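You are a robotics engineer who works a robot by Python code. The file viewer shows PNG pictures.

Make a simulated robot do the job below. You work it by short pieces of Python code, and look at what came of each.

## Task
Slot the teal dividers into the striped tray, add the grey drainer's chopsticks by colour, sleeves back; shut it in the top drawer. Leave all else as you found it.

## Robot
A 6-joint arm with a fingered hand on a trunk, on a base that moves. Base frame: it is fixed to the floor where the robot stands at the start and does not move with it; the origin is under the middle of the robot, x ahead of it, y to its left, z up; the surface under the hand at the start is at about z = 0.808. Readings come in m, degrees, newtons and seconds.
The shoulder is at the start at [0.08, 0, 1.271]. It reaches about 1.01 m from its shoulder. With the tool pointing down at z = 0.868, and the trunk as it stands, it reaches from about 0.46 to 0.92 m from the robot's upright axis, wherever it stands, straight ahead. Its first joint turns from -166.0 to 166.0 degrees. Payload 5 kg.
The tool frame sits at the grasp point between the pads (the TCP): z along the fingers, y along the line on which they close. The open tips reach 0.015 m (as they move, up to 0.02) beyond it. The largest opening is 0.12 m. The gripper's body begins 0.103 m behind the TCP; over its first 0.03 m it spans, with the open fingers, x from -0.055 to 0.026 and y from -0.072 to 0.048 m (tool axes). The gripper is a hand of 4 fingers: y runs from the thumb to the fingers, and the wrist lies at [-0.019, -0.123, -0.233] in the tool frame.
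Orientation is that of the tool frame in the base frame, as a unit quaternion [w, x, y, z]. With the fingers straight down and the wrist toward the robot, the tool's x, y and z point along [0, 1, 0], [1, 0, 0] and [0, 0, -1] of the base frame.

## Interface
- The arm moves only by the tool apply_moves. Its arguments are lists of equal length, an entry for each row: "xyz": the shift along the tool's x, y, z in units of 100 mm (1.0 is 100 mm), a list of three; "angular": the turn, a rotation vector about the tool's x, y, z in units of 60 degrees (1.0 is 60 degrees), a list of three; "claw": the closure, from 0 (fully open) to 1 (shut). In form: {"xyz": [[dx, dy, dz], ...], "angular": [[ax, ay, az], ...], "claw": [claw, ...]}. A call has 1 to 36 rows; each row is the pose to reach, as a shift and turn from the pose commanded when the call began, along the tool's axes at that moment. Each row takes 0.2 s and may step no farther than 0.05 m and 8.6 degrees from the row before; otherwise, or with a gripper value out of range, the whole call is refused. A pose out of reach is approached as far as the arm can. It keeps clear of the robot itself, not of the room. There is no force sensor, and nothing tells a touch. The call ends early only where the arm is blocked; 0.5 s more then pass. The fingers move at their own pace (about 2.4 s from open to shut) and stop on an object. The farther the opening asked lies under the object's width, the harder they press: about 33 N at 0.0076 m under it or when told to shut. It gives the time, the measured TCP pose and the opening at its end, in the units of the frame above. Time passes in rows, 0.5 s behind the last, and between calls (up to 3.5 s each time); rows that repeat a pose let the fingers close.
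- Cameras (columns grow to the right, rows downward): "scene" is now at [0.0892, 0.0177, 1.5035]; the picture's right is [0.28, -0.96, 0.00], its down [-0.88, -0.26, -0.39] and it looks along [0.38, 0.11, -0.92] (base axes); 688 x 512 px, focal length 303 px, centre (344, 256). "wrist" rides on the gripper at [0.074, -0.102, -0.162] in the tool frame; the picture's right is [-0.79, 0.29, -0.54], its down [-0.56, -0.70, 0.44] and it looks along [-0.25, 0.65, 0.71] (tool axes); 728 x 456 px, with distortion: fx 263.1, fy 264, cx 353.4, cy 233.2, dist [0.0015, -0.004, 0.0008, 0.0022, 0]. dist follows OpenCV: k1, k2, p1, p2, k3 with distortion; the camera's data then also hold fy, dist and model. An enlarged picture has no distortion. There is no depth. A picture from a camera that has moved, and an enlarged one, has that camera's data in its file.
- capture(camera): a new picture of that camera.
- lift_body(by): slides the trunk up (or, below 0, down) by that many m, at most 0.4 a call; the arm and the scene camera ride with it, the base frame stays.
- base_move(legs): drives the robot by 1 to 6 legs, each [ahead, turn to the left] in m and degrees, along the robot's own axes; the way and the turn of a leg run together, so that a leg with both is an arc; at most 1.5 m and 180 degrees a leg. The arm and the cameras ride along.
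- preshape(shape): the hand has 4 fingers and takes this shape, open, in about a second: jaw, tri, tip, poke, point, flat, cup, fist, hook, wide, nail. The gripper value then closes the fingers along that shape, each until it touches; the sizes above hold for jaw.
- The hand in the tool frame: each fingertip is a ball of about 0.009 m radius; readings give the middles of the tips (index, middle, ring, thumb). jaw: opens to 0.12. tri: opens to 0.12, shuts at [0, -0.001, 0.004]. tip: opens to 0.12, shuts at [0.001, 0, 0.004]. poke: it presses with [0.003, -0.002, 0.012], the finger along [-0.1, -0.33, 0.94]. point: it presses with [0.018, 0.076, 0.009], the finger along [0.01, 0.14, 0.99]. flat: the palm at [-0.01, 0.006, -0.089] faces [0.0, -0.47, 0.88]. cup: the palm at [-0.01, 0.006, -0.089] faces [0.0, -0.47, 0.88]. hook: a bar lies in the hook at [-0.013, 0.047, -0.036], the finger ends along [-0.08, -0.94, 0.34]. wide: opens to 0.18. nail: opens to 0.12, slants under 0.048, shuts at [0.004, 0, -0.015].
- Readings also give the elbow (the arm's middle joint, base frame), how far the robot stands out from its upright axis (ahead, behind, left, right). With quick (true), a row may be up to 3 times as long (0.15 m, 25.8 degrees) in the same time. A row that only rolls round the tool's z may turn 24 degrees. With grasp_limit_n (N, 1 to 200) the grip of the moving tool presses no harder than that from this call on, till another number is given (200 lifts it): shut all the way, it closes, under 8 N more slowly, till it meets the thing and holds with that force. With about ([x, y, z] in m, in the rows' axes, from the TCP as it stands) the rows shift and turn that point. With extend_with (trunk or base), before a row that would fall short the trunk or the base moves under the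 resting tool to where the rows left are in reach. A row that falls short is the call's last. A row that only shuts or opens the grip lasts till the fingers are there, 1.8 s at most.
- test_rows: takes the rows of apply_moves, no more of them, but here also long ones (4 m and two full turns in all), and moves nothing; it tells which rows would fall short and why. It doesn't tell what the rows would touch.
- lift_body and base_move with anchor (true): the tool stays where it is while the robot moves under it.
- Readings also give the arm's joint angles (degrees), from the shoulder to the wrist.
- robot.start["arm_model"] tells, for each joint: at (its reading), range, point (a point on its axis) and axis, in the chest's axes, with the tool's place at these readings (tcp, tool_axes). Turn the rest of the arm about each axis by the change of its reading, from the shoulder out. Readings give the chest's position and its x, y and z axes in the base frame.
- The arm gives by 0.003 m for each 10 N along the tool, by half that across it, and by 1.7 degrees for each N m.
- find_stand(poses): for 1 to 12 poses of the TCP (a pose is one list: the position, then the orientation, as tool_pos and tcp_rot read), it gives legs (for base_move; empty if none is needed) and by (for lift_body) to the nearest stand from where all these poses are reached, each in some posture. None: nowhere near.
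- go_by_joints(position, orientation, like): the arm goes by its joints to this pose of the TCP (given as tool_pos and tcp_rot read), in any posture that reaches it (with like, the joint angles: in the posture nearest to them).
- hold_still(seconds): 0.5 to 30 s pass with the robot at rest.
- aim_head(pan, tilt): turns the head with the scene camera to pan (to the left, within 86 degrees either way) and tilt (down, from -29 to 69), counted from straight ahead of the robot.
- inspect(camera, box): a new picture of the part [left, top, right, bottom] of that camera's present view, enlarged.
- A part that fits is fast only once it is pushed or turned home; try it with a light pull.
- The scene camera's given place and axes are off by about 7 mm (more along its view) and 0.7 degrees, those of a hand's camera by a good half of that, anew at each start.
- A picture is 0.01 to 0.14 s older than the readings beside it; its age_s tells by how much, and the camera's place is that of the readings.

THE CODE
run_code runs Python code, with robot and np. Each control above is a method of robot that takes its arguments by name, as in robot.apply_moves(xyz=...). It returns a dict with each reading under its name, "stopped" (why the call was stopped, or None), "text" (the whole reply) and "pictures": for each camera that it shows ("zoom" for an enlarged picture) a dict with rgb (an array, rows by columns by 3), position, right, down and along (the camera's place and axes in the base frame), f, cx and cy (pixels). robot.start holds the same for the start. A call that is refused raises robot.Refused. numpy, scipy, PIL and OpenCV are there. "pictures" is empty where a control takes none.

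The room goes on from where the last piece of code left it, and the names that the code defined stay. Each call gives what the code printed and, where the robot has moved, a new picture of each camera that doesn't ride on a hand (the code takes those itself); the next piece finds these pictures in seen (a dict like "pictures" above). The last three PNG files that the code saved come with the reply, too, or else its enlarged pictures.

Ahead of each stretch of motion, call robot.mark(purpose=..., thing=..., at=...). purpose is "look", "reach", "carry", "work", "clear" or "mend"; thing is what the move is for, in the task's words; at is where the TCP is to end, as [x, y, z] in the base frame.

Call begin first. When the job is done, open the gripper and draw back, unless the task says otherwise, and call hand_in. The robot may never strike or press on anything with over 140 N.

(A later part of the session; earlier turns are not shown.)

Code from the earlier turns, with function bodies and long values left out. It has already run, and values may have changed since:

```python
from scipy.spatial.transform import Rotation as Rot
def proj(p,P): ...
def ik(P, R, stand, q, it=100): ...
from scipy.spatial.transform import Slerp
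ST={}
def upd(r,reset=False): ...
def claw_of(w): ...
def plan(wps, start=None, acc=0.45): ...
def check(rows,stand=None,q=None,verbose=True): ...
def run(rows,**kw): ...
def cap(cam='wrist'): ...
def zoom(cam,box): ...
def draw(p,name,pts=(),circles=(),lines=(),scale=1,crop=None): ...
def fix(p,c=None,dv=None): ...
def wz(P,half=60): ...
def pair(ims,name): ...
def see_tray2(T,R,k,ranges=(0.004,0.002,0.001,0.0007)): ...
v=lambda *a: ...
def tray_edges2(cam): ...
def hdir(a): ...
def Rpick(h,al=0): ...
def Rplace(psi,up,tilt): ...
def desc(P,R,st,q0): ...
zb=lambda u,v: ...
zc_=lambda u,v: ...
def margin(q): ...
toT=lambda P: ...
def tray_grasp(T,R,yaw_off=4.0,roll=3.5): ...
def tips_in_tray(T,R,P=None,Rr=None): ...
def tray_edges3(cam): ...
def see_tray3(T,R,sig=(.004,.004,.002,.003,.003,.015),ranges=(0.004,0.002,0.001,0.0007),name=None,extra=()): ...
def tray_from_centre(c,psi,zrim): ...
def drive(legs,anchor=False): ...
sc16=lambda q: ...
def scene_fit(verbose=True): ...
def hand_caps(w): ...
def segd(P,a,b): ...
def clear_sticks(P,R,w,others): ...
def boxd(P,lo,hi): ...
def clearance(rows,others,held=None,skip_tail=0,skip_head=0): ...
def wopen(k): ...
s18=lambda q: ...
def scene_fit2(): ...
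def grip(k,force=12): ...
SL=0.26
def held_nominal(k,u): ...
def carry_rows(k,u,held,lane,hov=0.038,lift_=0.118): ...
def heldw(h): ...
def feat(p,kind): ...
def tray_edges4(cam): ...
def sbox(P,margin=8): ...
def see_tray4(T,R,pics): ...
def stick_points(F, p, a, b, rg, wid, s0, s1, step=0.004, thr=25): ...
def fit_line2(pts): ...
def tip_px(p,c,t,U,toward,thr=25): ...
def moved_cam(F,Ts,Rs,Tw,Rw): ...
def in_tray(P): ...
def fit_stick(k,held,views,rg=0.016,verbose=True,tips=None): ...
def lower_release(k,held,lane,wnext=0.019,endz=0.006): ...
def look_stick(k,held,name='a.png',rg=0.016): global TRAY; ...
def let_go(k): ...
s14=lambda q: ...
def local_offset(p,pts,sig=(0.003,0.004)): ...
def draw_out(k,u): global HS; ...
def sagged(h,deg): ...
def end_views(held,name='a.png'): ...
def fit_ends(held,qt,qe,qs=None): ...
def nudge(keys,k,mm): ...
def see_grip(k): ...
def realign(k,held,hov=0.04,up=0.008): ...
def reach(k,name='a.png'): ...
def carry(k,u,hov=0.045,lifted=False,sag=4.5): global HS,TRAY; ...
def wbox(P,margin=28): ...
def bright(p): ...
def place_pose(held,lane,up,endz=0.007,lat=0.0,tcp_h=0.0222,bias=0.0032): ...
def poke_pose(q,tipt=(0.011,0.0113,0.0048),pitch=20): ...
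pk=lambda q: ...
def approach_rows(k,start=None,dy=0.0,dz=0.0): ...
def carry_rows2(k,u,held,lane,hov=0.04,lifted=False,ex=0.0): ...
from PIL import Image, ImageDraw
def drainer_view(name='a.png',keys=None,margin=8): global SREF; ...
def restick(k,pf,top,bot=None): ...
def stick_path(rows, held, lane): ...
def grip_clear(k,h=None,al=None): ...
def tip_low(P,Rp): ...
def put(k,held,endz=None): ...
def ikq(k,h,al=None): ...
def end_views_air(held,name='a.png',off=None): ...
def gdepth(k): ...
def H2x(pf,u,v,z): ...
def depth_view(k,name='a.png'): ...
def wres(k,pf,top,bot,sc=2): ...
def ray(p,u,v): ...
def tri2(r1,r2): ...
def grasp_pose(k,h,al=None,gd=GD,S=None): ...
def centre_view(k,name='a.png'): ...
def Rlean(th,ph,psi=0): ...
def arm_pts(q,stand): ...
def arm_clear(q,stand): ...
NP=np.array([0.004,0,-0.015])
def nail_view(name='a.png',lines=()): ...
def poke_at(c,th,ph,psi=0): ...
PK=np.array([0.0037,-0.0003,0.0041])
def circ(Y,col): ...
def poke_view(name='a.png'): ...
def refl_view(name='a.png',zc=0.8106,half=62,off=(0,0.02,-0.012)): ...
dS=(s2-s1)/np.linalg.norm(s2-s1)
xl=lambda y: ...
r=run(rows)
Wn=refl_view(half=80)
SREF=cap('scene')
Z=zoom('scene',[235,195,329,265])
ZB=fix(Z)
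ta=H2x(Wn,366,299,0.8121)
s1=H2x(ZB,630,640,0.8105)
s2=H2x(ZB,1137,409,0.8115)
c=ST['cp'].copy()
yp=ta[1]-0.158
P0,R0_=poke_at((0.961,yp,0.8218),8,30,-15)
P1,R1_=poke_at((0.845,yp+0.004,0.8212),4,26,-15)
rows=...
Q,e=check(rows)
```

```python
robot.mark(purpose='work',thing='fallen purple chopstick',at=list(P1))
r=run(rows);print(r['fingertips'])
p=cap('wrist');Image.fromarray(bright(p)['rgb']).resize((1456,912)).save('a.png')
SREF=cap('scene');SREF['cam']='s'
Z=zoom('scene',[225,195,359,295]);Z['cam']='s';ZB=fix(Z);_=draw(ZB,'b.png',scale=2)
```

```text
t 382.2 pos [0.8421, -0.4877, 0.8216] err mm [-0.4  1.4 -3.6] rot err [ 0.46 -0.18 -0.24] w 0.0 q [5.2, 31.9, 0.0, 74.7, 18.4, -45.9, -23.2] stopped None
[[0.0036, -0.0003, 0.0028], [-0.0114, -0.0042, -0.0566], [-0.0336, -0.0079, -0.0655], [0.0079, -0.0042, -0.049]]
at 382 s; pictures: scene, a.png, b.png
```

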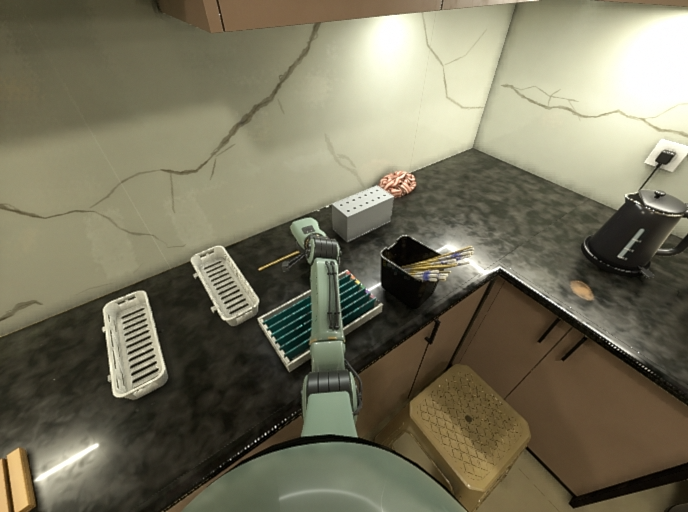

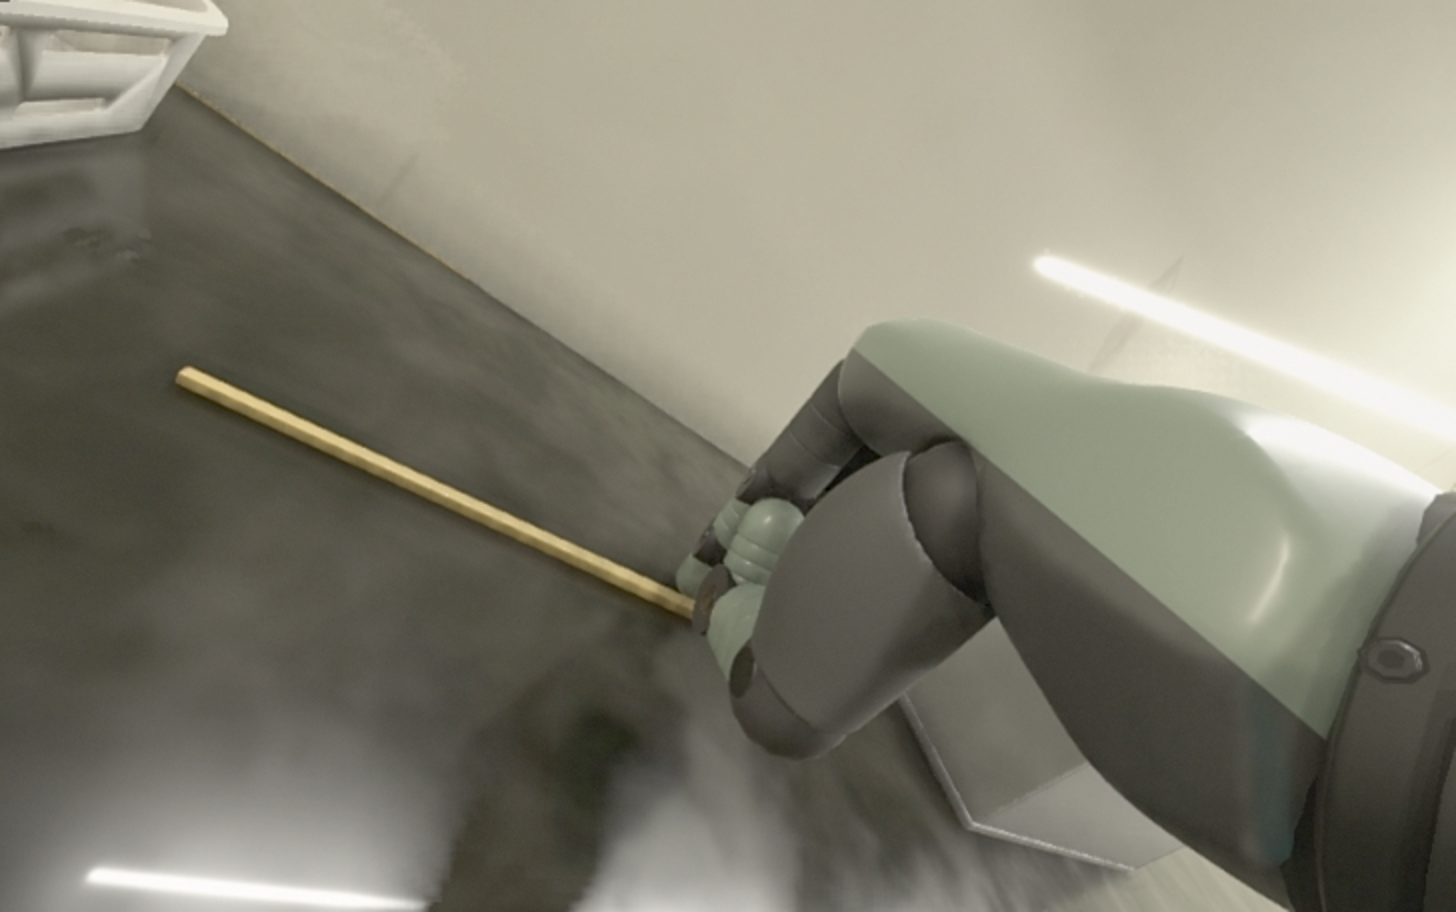

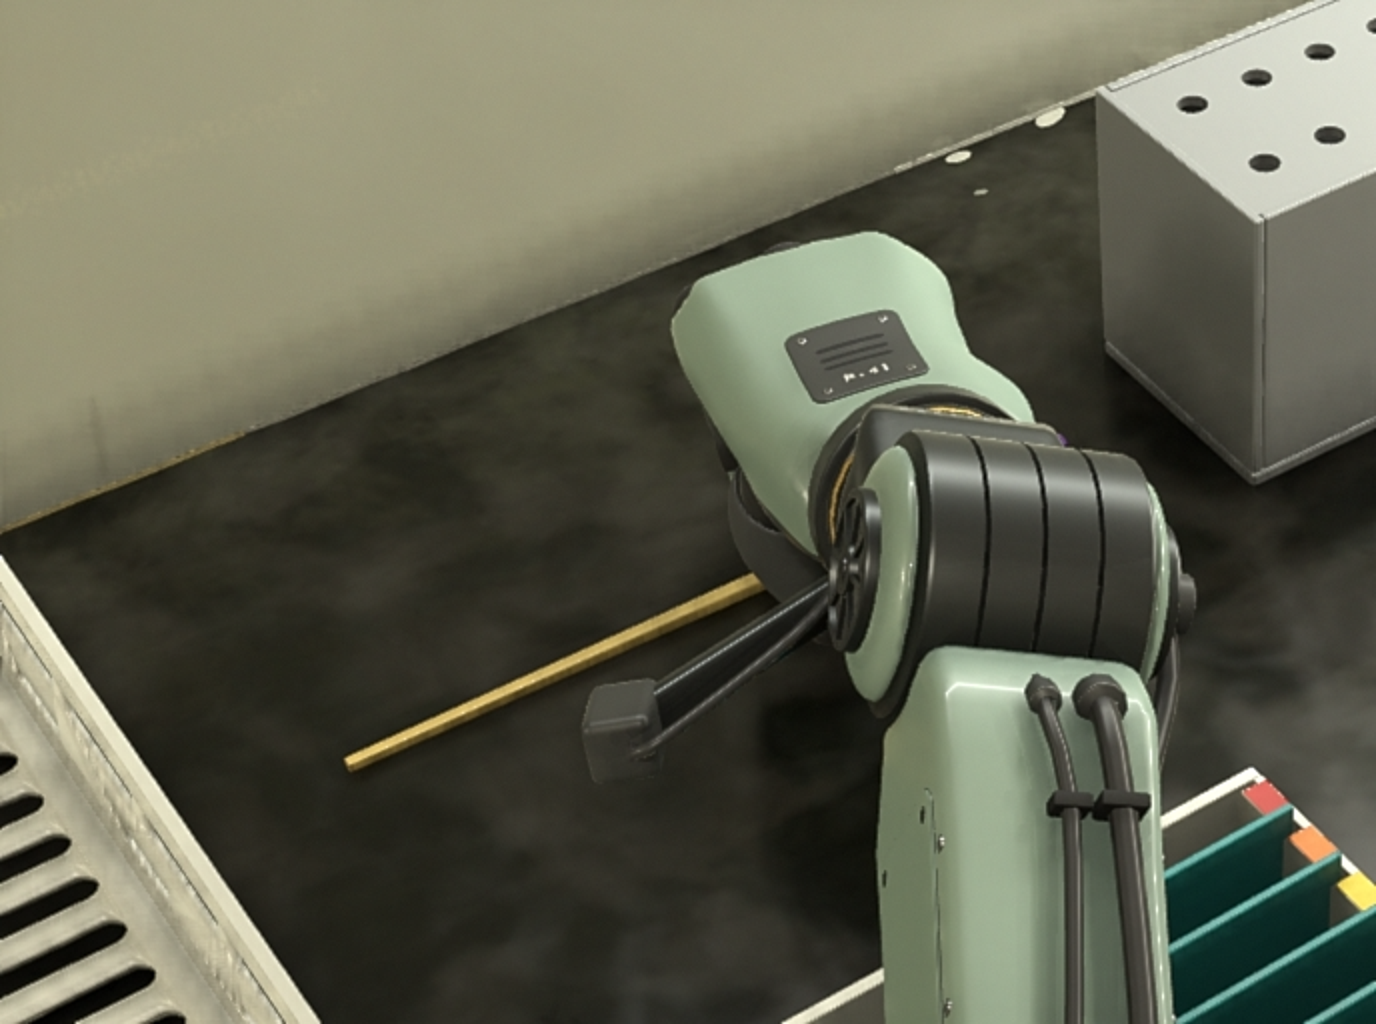

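```python
s0=H2x(ZB,349,765,0.8101);s1=H2x(ZB,760,585,0.8108);dS=(s1-s0)/np.linalg.norm(s1-s0);print(s0,s1,dS)
psiS=np.degrees(np.arctan2(dS[1],dS[0]))+90;print(psiS)
CS=s0+dS*0.154
RN=Rlean(0,0,psiS);PN=np.array([CS[0],CS[1],0.8106+0.0135])-RN@NP;print(PN)
q,e=ik(PN,RN,ST['stand'],ST['q']);print(e,q.round(0),arm_clear(q,ST['stand']))
c,Rc=ST['cp'].copy(),ST['cR'].copy();sl=Slerp([0,1],Rot.from_matrix([Rc,RN]))
A1=PN+[0,0,0.075]
rows=plan([(c+[0.004,0,0.02],sl(0.05).as_matrix(),None,0.5),(A1,RN,None,1)]);out,e=clearance(rows,[]);assert e<0.002
robot.mark(purpose='reach',thing='fallen purple chopstick',at=list(PN))
r=run(rows)
WG1=fix(wbox([s0,s0+dS*0.19],margin=15));_=draw(bright(WG1),'a.png',pts=[s0,s0+dS*0.163],scale=2)
r=robot.preshape(shape='nail');upd(r);ST['claw']=0.0
print(r['fingertips'],r['gripper_width'])
```

```text
[ 0.8451 -0.3272  0.8101] [ 0.8354 -0.4695  0.8108] [-0.0678 -0.9977  0.0049]
-3.8852896050767782
[ 0.8343 -0.4849  0.8091]
1.459914889156492e-05 [  6.  51.   0.  51.  19. -69. -32.] ('drainer', 0.144)
rows 6 ikerr 0.0000 maxstep [0. 5. 6. 1. 9. 2.] q4min 58 q6 -78..-45 {'hand-counter': -10}
t 383.7 pos [0.8343, -0.4833, 0.8804] err mm [-0.   1.6 -3.7] rot err [ 0.57  0.06 -0.  ] w 0.0 q [6.0, 53.0, 0.0, 58.0, 18.3, -78.6, -28.3] stopped None
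[[-0.0006, 0.0662, 0.004], [-0.0114, -0.0042, -0.0566], [-0.0336, -0.0079, -0.0655], [-0.0008, -0.0664, 0.0031]] 0.1109
at 385 s; pictures: scene, a.png
```

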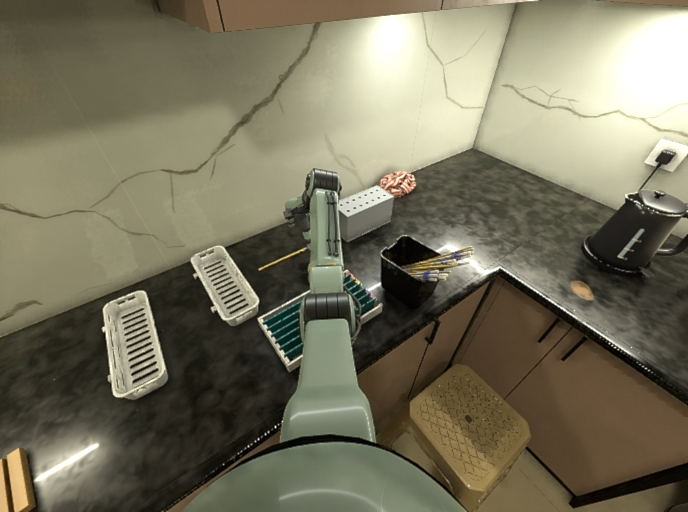

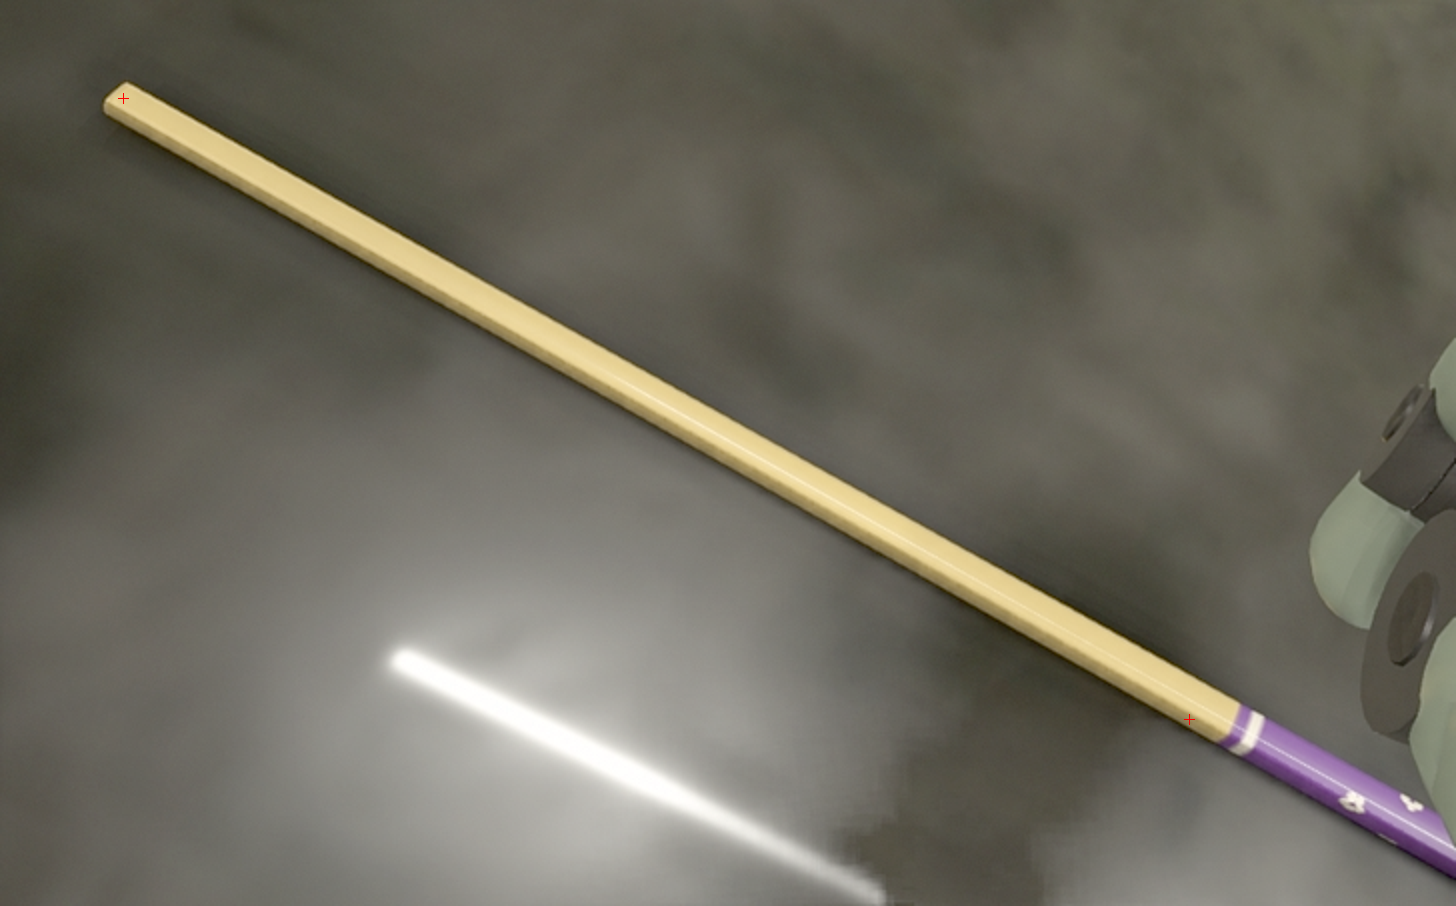

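```python
g0=H2x(WG1,115,98,0.8123);g1=H2x(WG1,1245,733,0.8133);dS=(g1-g0)/np.linalg.norm(g1-g0);print(g0,g1,np.linalg.norm(g1-g0),dS)
psiS=np.degrees(np.arctan2(dS[1],dS[0]))+90;CS=g0+dS*0.154
RN=Rlean(0,0,psiS);NP=np.array([0.0038,-0.0005,-0.0155]);PN=np.array([CS[0],CS[1],0.8103+0.0125])-RN@NP;print(PN,psiS)
wN=claw_of(0.016)
rows=plan([(PN+[0,0,0.02],RN,wN,0.14)])
rows=[(p,R_,wN) for p,R_,c_ in rows];print(len(rows))
r=run(rows);print(r['fingertips'])
def nail_refl(name='a.png',zc=0.8103):
    ft=np.array(ST['r']['fingertips']);M_=ST['cp']+ST['cR']@ft[[0,3]].mean(0)
    Wn=fix(wz(np.array([M_[0],M_[1]+0.005,zc]),62));im=draw(bright(Wn),None,lines=[(g0,g0+dS*SL)],scale=2);d=ImageDraw.Draw(im)
    for t,rad in zip(ft[[0,3]],(0.009,0.0103)):
        C=ST['cp']+ST['cR']@t;print('ball',C.round(4))
        for Y,col in ((C,(255,0,0)),(np.array([C[0],C[1],2*zc-C[2]]),(255,255,0))):
            uv=np.array(proj(Wn,Y)).ravel()*2+0.5;rr=rad*Wn['f']/((Y-Wn['position'])@Wn['along'])*2
            d.ellipse([uv[0]-rr,uv[1]-rr,uv[0]+rr,uv[1]+rr],outline=col)
    im.save(name);return Wn
Wn=nail_refl()
```

```text
[ 0.8436 -0.3272  0.8123] [ 0.835  -0.4982  0.8133] 0.17117462955383858 [-0.0502 -0.9987  0.0058]
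[ 0.8362 -0.4848  0.8073] -2.8797490693242764
9
t 388.9 pos [0.8346, -0.4825, 0.8242] err mm [-1.6  2.3 -3.1] rot err [ 0.56 -0.26 -0.2 ] w 0.0244 q [6.1, 51.2, 0.0, 51.9, 19.5, -71.4, -31.9] stopped None
[[0.0042, 0.0184, -0.0152], [-0.0114, -0.0042, -0.0566], [-0.0339, -0.0079, -0.0664], [0.0029, -0.0245, -0.0173]]
ball [ 0.8548 -0.4816  0.8425]
ball [ 0.8119 -0.4807  0.8446]
at 389 s; pictures: scene, a.png
```

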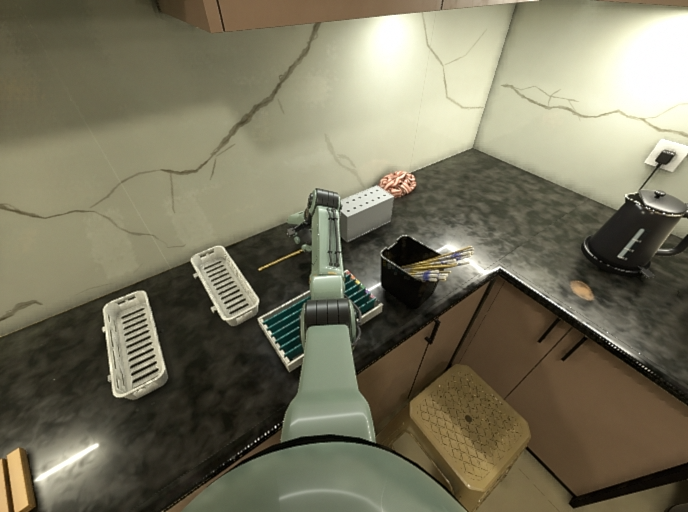

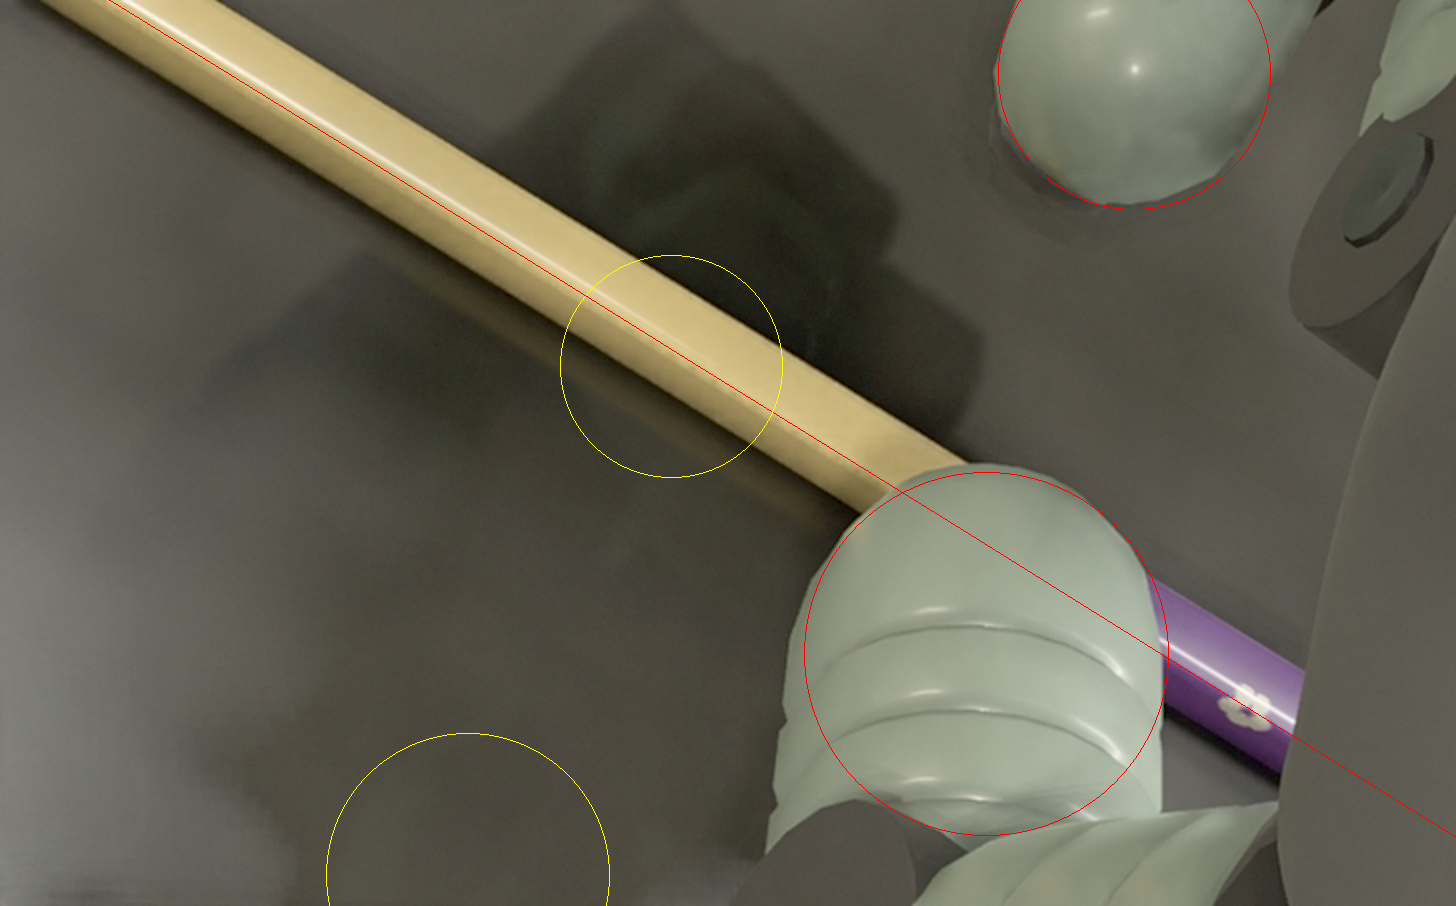

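```python
PN=ST['cp']+[0.0008,0,-0.0222]
rows=plan([(PN+[0,0,0.006],None,None,0.15),(PN,None,None,0.06)])
r=run(rows);print(r['fingertips'])
Wn=nail_refl()
```

```text
t 390.3 pos [0.8377, -0.4819, 0.8016] err mm [ 0.7  2.9 -3.5] rot err [ 0.56 -0.26 -0.2 ] w 0.017 q [5.9, 51.1, 0.0, 48.5, 19.9, -67.9, -33.0] stopped None
[[0.0042, 0.0176, -0.0155], [-0.0117, -0.0048, -0.055], [-0.0327, -0.008, -0.0648], [0.003, -0.018, -0.0168]]
ball [ 0.8548 -0.4815  0.8206]
ball [ 0.8192 -0.4809  0.8219]
at 390 s; pictures: scene, a.png
```

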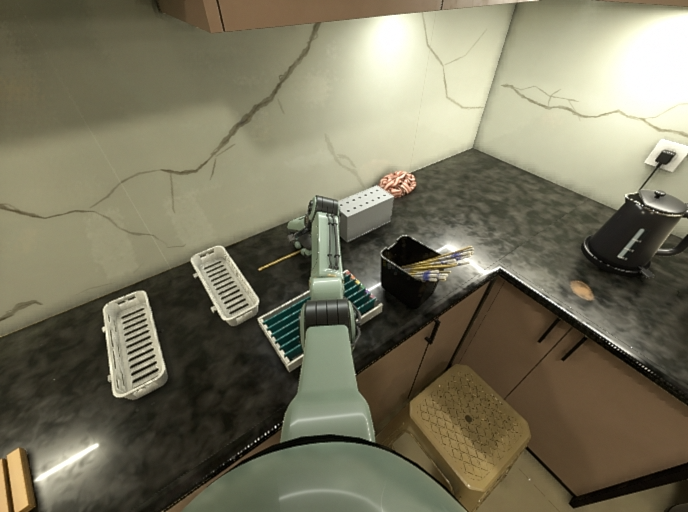

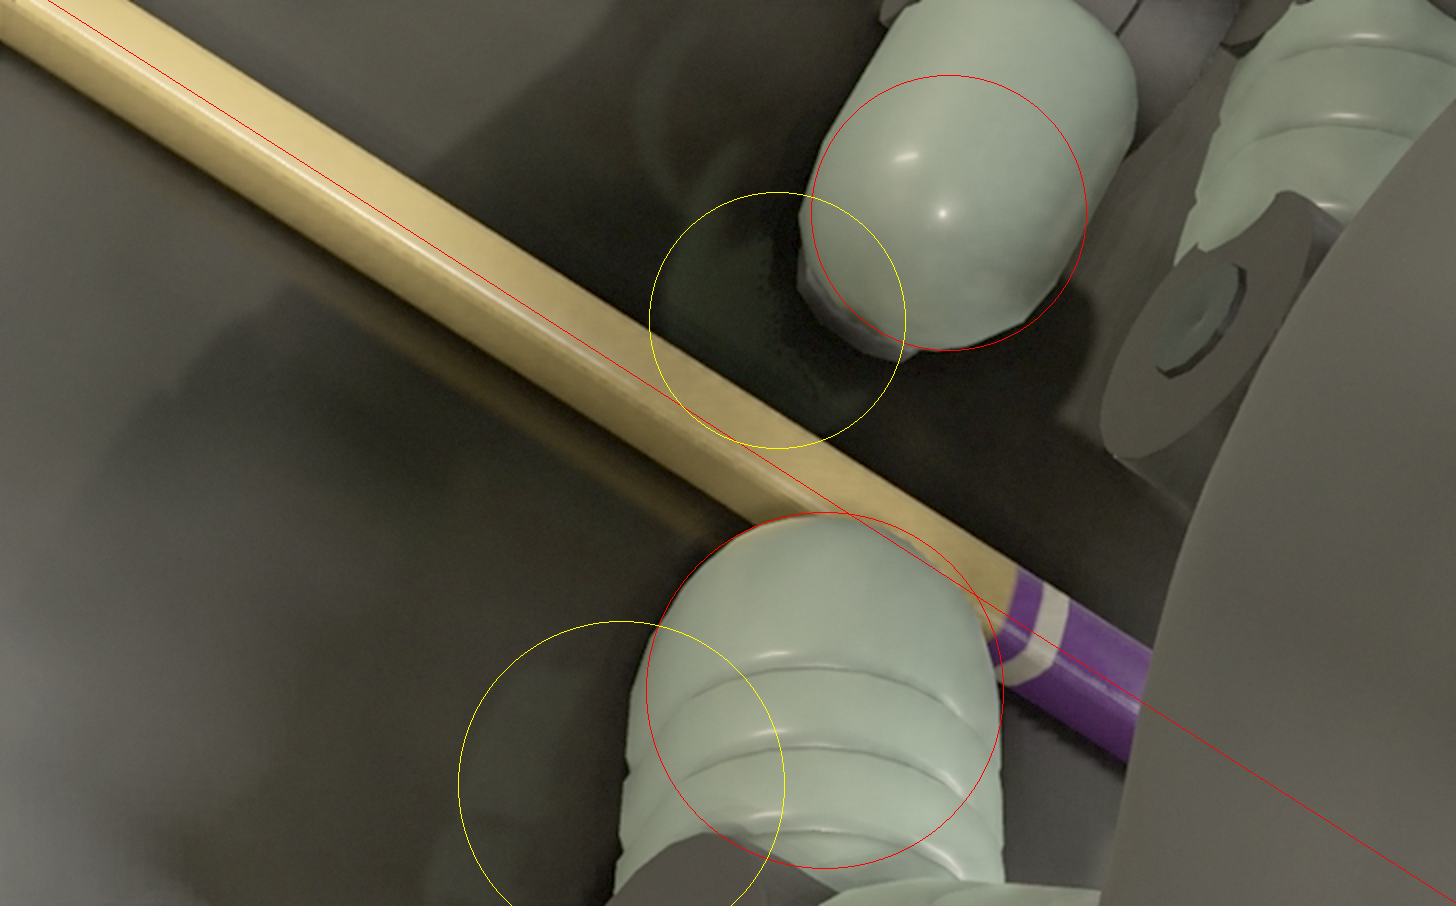

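```python
PN=ST['cp']+[-0.0003,0,-0.0017];Rc=ST['cR'].copy()
r=run([(PN,Rc,ST['claw'])]*2+[(PN,Rc,1.0)]*5,grasp_limit_n=5);print(r['fingertips'])
Wn=nail_refl()
```

```text
t 392.3 pos [0.8371, -0.482, 0.8016] err mm [ 0.4  2.8 -1.8] rot err [ 0.4  -0.25 -0.2 ] w 0.0015 q [6.0, 51.1, 0.0, 48.2, 20.1, -67.7, -33.1] stopped None
[[0.0056, 0.0087, -0.0146], [-0.0115, -0.0039, -0.0592], [-0.0333, -0.0083, -0.07], [0.0028, -0.011, -0.0172]]
ball [ 0.8457 -0.4797  0.818 ]
ball [ 0.8259 -0.4815  0.8206]
at 392 s; pictures: scene, a.png
```

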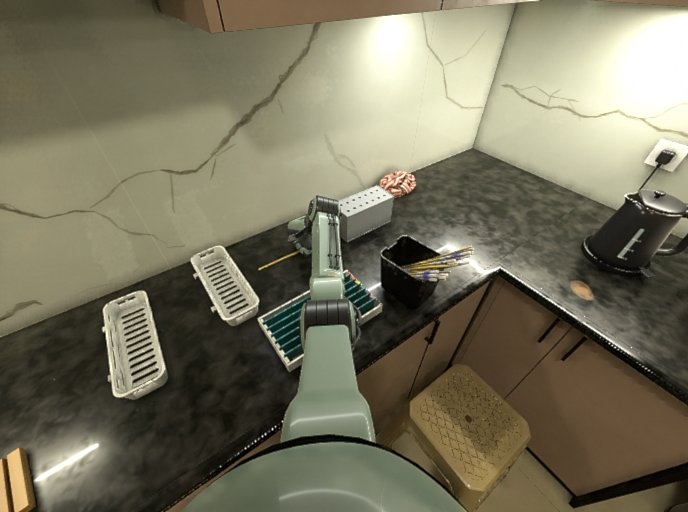

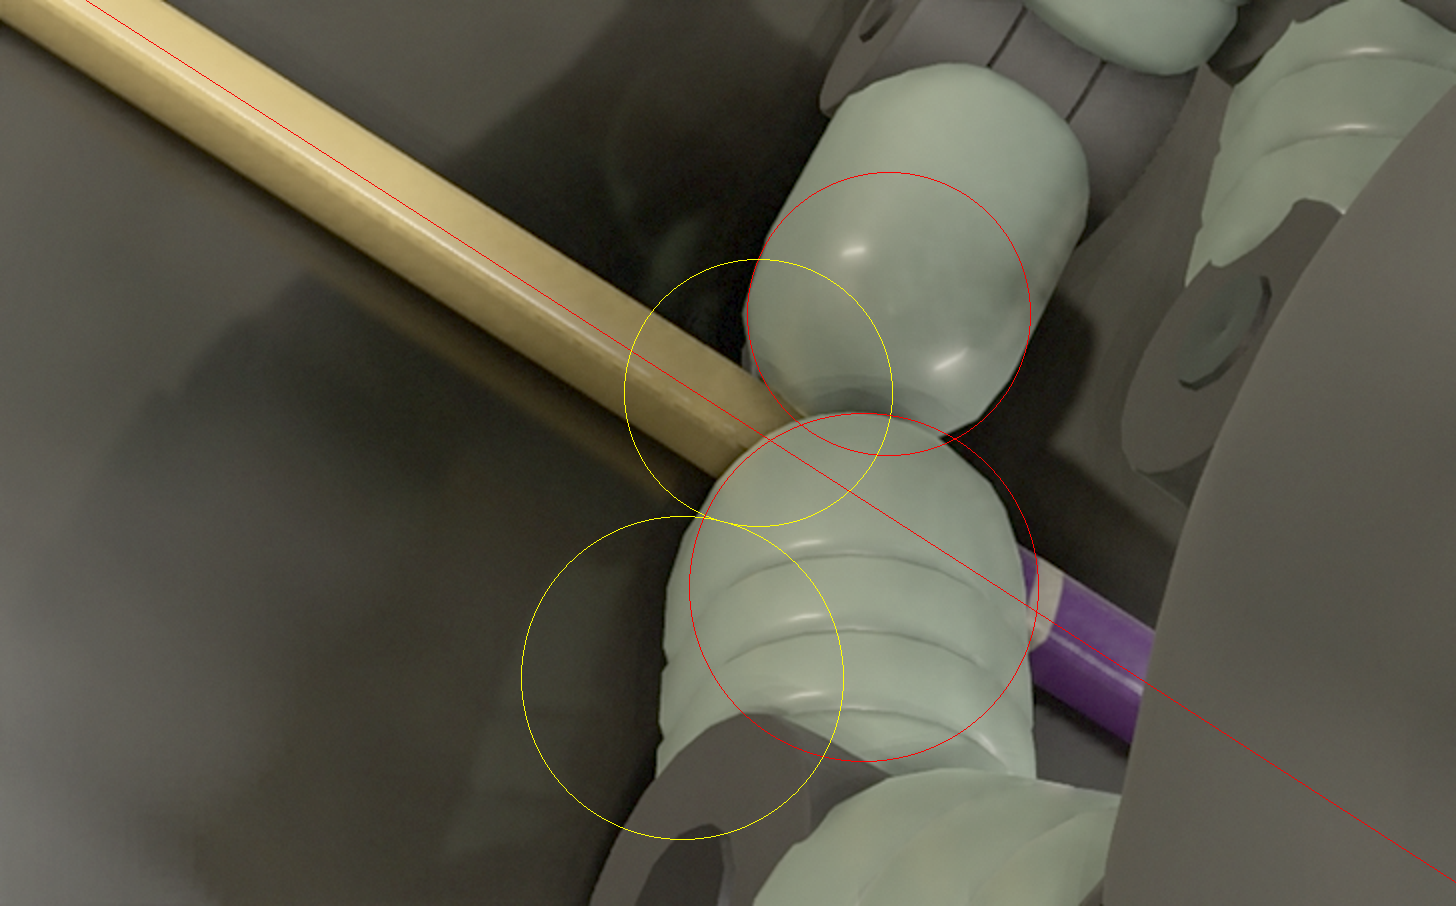

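```python
c=ST['cp'].copy()
robot.mark(purpose='carry',thing='fallen purple chopstick',at=list(c+[0,0,0.028]))
r=run([(c+[0,0,h],Rc,1.0) for h in (0.004,0.012,0.020,0.028)]);print(r['fingertips'])
p=cap('wrist');Image.fromarray(bright(p)['rgb']).resize((1456,912)).save('b.png')
Wn=fix(wz(ST['cp']+ST['cR']@[0.004,0,-0.008],50));_=draw(bright(Wn),'a.png',lines=[(g0+[0,0,0.026],g0+dS*SL+[0,0,0.026])],scale=2)
```

```text
t 393.6 pos [0.8381, -0.4825, 0.8274] err mm [ 1.4  2.3 -4. ] rot err [ 0.48 -0.17 -0.2 ] w 0.0005 q [5.9, 51.7, 0.0, 51.5, 19.4, -71.4, -31.7] stopped None
[[0.0049, 0.0076, -0.0142], [-0.0115, -0.0027, -0.067], [-0.033, -0.0043, -0.076], [0.0028, -0.011, -0.0172]]
at 394 s; pictures: scene, b.png, a.png
```

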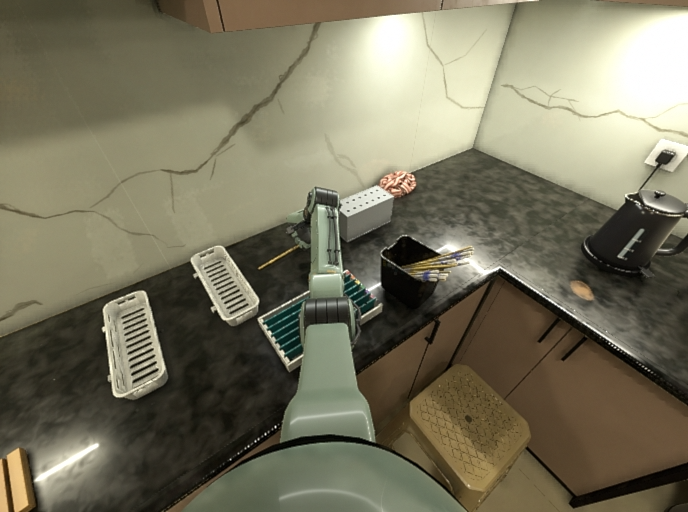

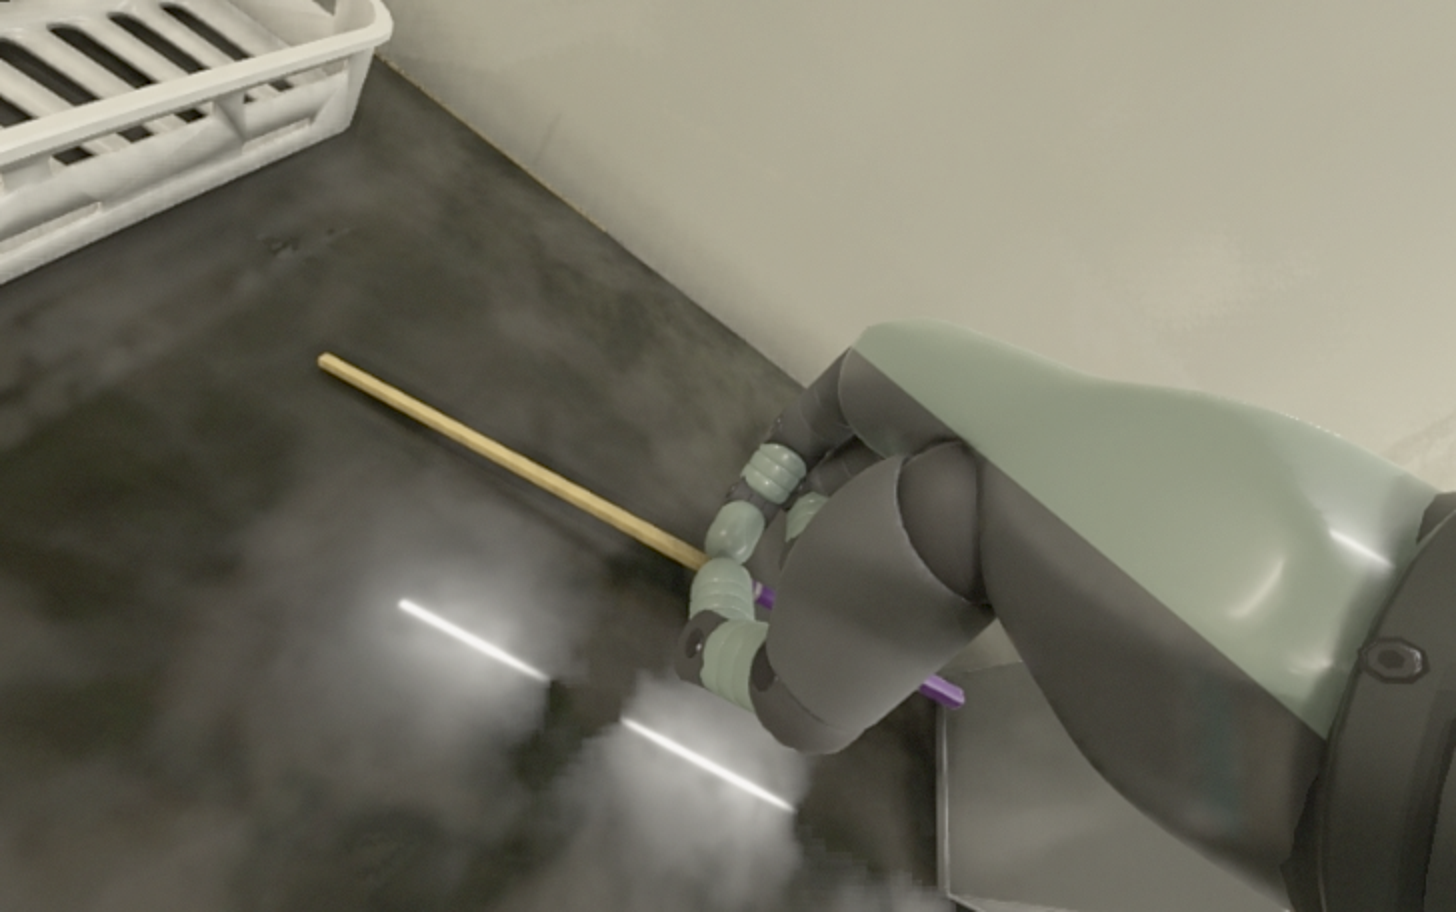

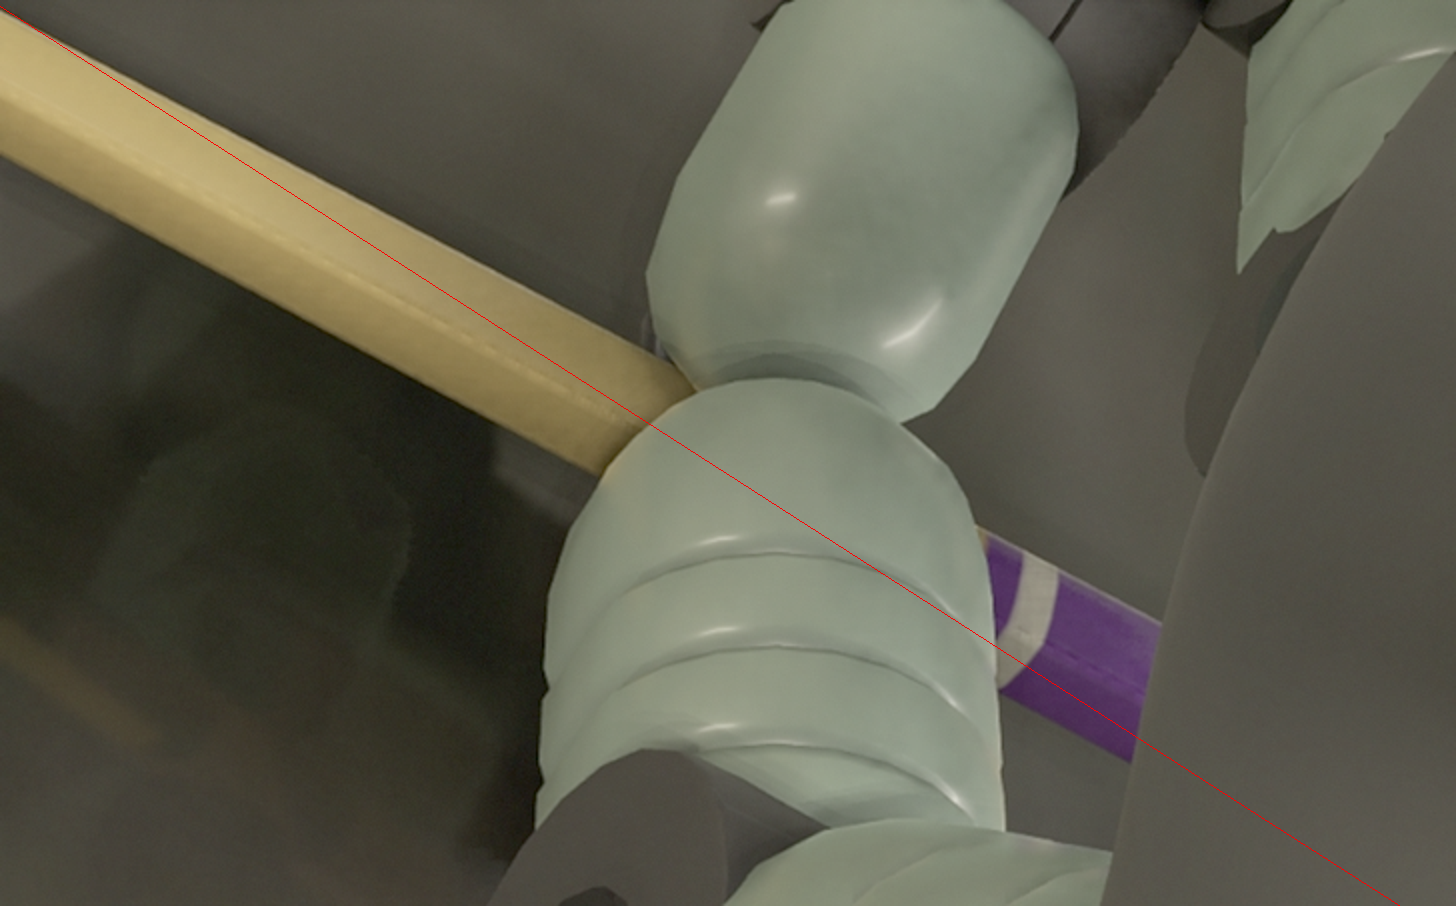

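```python
SREF=cap('scene');SREF['cam']='s'
tp=g0+[0,0,0.003]
Wt=fix(wz(tp,40));Z=sbox([tp+[0.02,0.03,0],tp-[0.02,0.05,0]],margin=6);Z['cam']='s';Zf=fix(Z)
We=fix(wz(g0+dS*0.255+[0,0,0.04],40))
pair([draw(bright(Wt),None,pts=[g0]),draw(Zf,None,pts=[s0])],'a.png');_=draw(bright(We),'b.png')
```

```text
at 394 s; pictures: a.png, b.png
```

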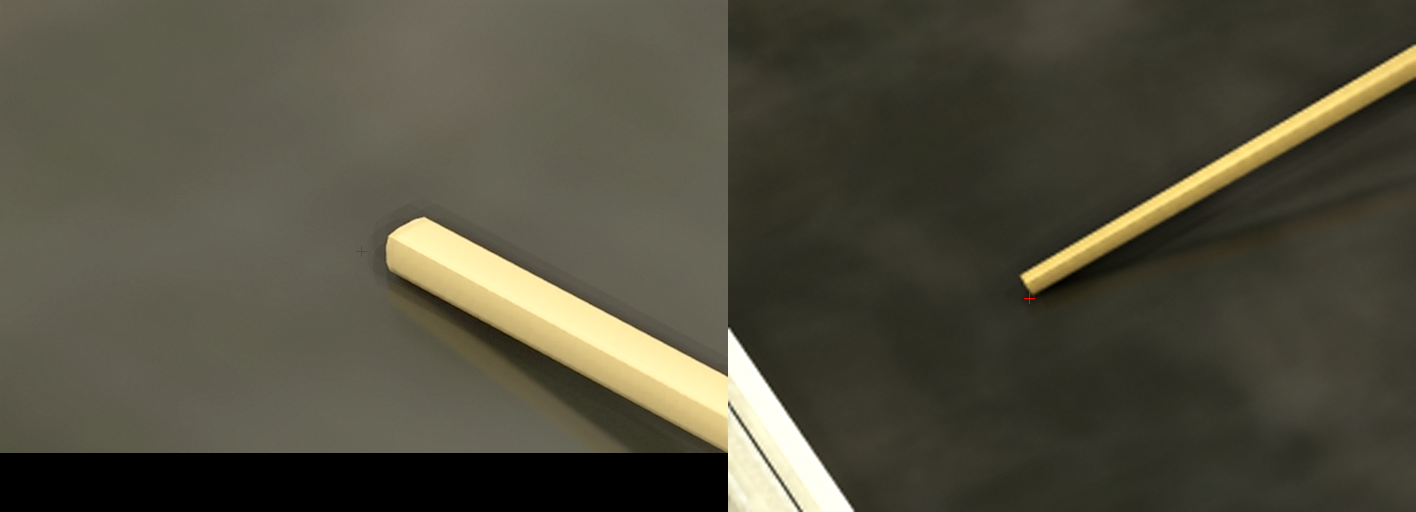

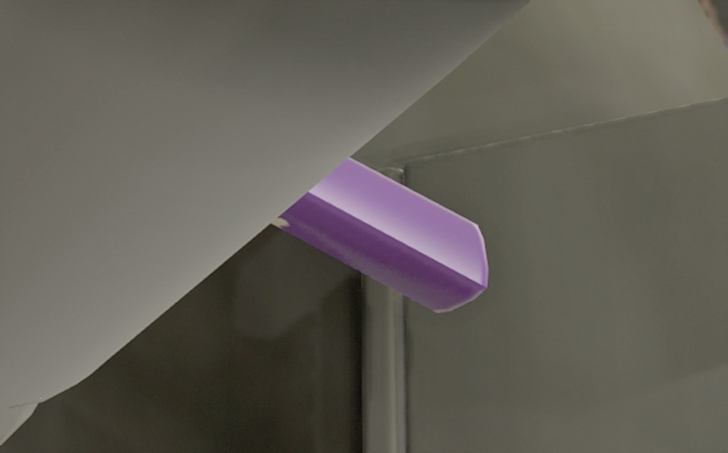

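```python
c=ST['cp'].copy()
r=run([(c+[0,0.0008*i,0.004*i],Rc,1.0) for i in (1,2,3,4)]);print(r['fingertips'])
def tip_look(tp,name='a.png'):
    global Wt,Zf
    Wt=fix(wz(tp,55));Z=sbox([tp+[0.02,0.03,0],tp-[0.02,0.07,0]],margin=6);Z['cam']='s';Zf=fix(Z)
    pair([draw(bright(Wt),None,pts=[tp]),draw(Zf,None,pts=[tp])],name)
tip_look(g0+[0,-0.003,0.0])
Wn=fix(wz(ST['cp']+ST['cR']@[0.004,0,-0.008],50));_=draw(bright(Wn),'b.png')
```

```text
t 394.6 pos [0.8373, -0.4783, 0.8439] err mm [ 0.6  3.3 -3.5] rot err [ 0.48 -0.17 -0.2 ] w 0.0005 q [5.7, 51.5, 0.0, 54.5, 19.0, -74.0, -30.5] stopped None
[[0.0049, 0.0076, -0.0142], [-0.0115, -0.0027, -0.067], [-0.033, -0.0043, -0.076], [0.0028, -0.011, -0.0172]]
at 395 s; pictures: scene, a.png, b.png
```

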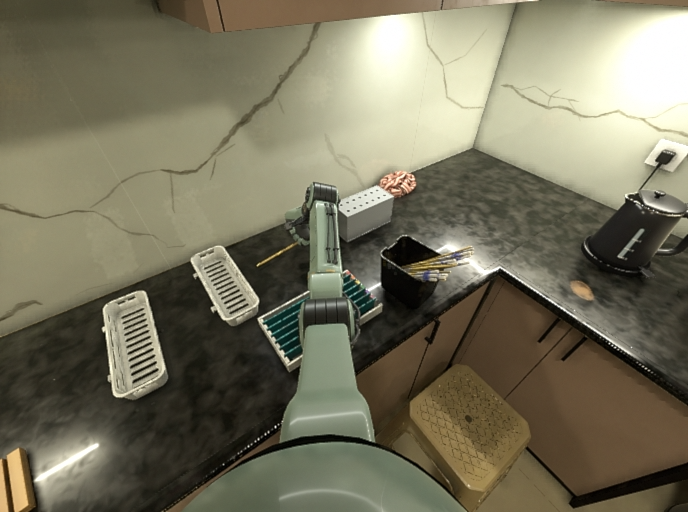

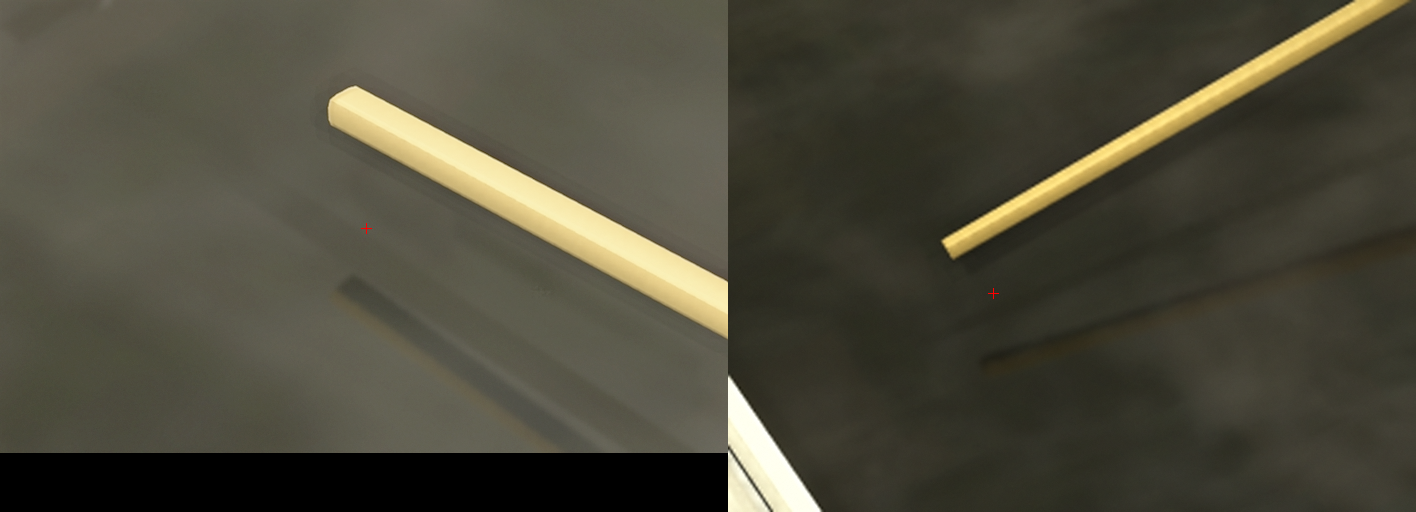

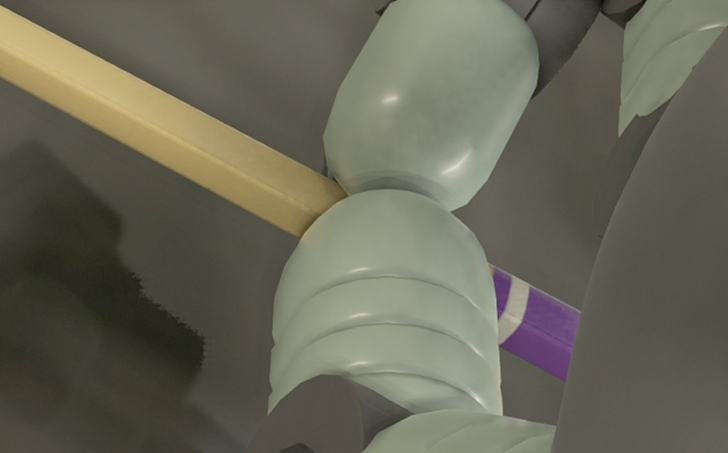

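```python
We=fix(wz(ST['cp']+ST['cR']@[-0.1,0,-0.025],45));_=draw(bright(We),'a.png')
o,d_=ray(Zf,948-728,249);off_s=g0-s0;print(off_s)
Xt,e=tri2((o+off_s,d_),ray(Wt,342,106));print(Xt,e,ST['cR'].T@(Xt-ST['cp']))
```

```text
[-0.0014  0.      0.0022]
[ 0.8469 -0.325   0.8274] 0.0005071038021321424 [0.1569 0.0023 0.02  ]
at 395 s; pictures: a.png
```

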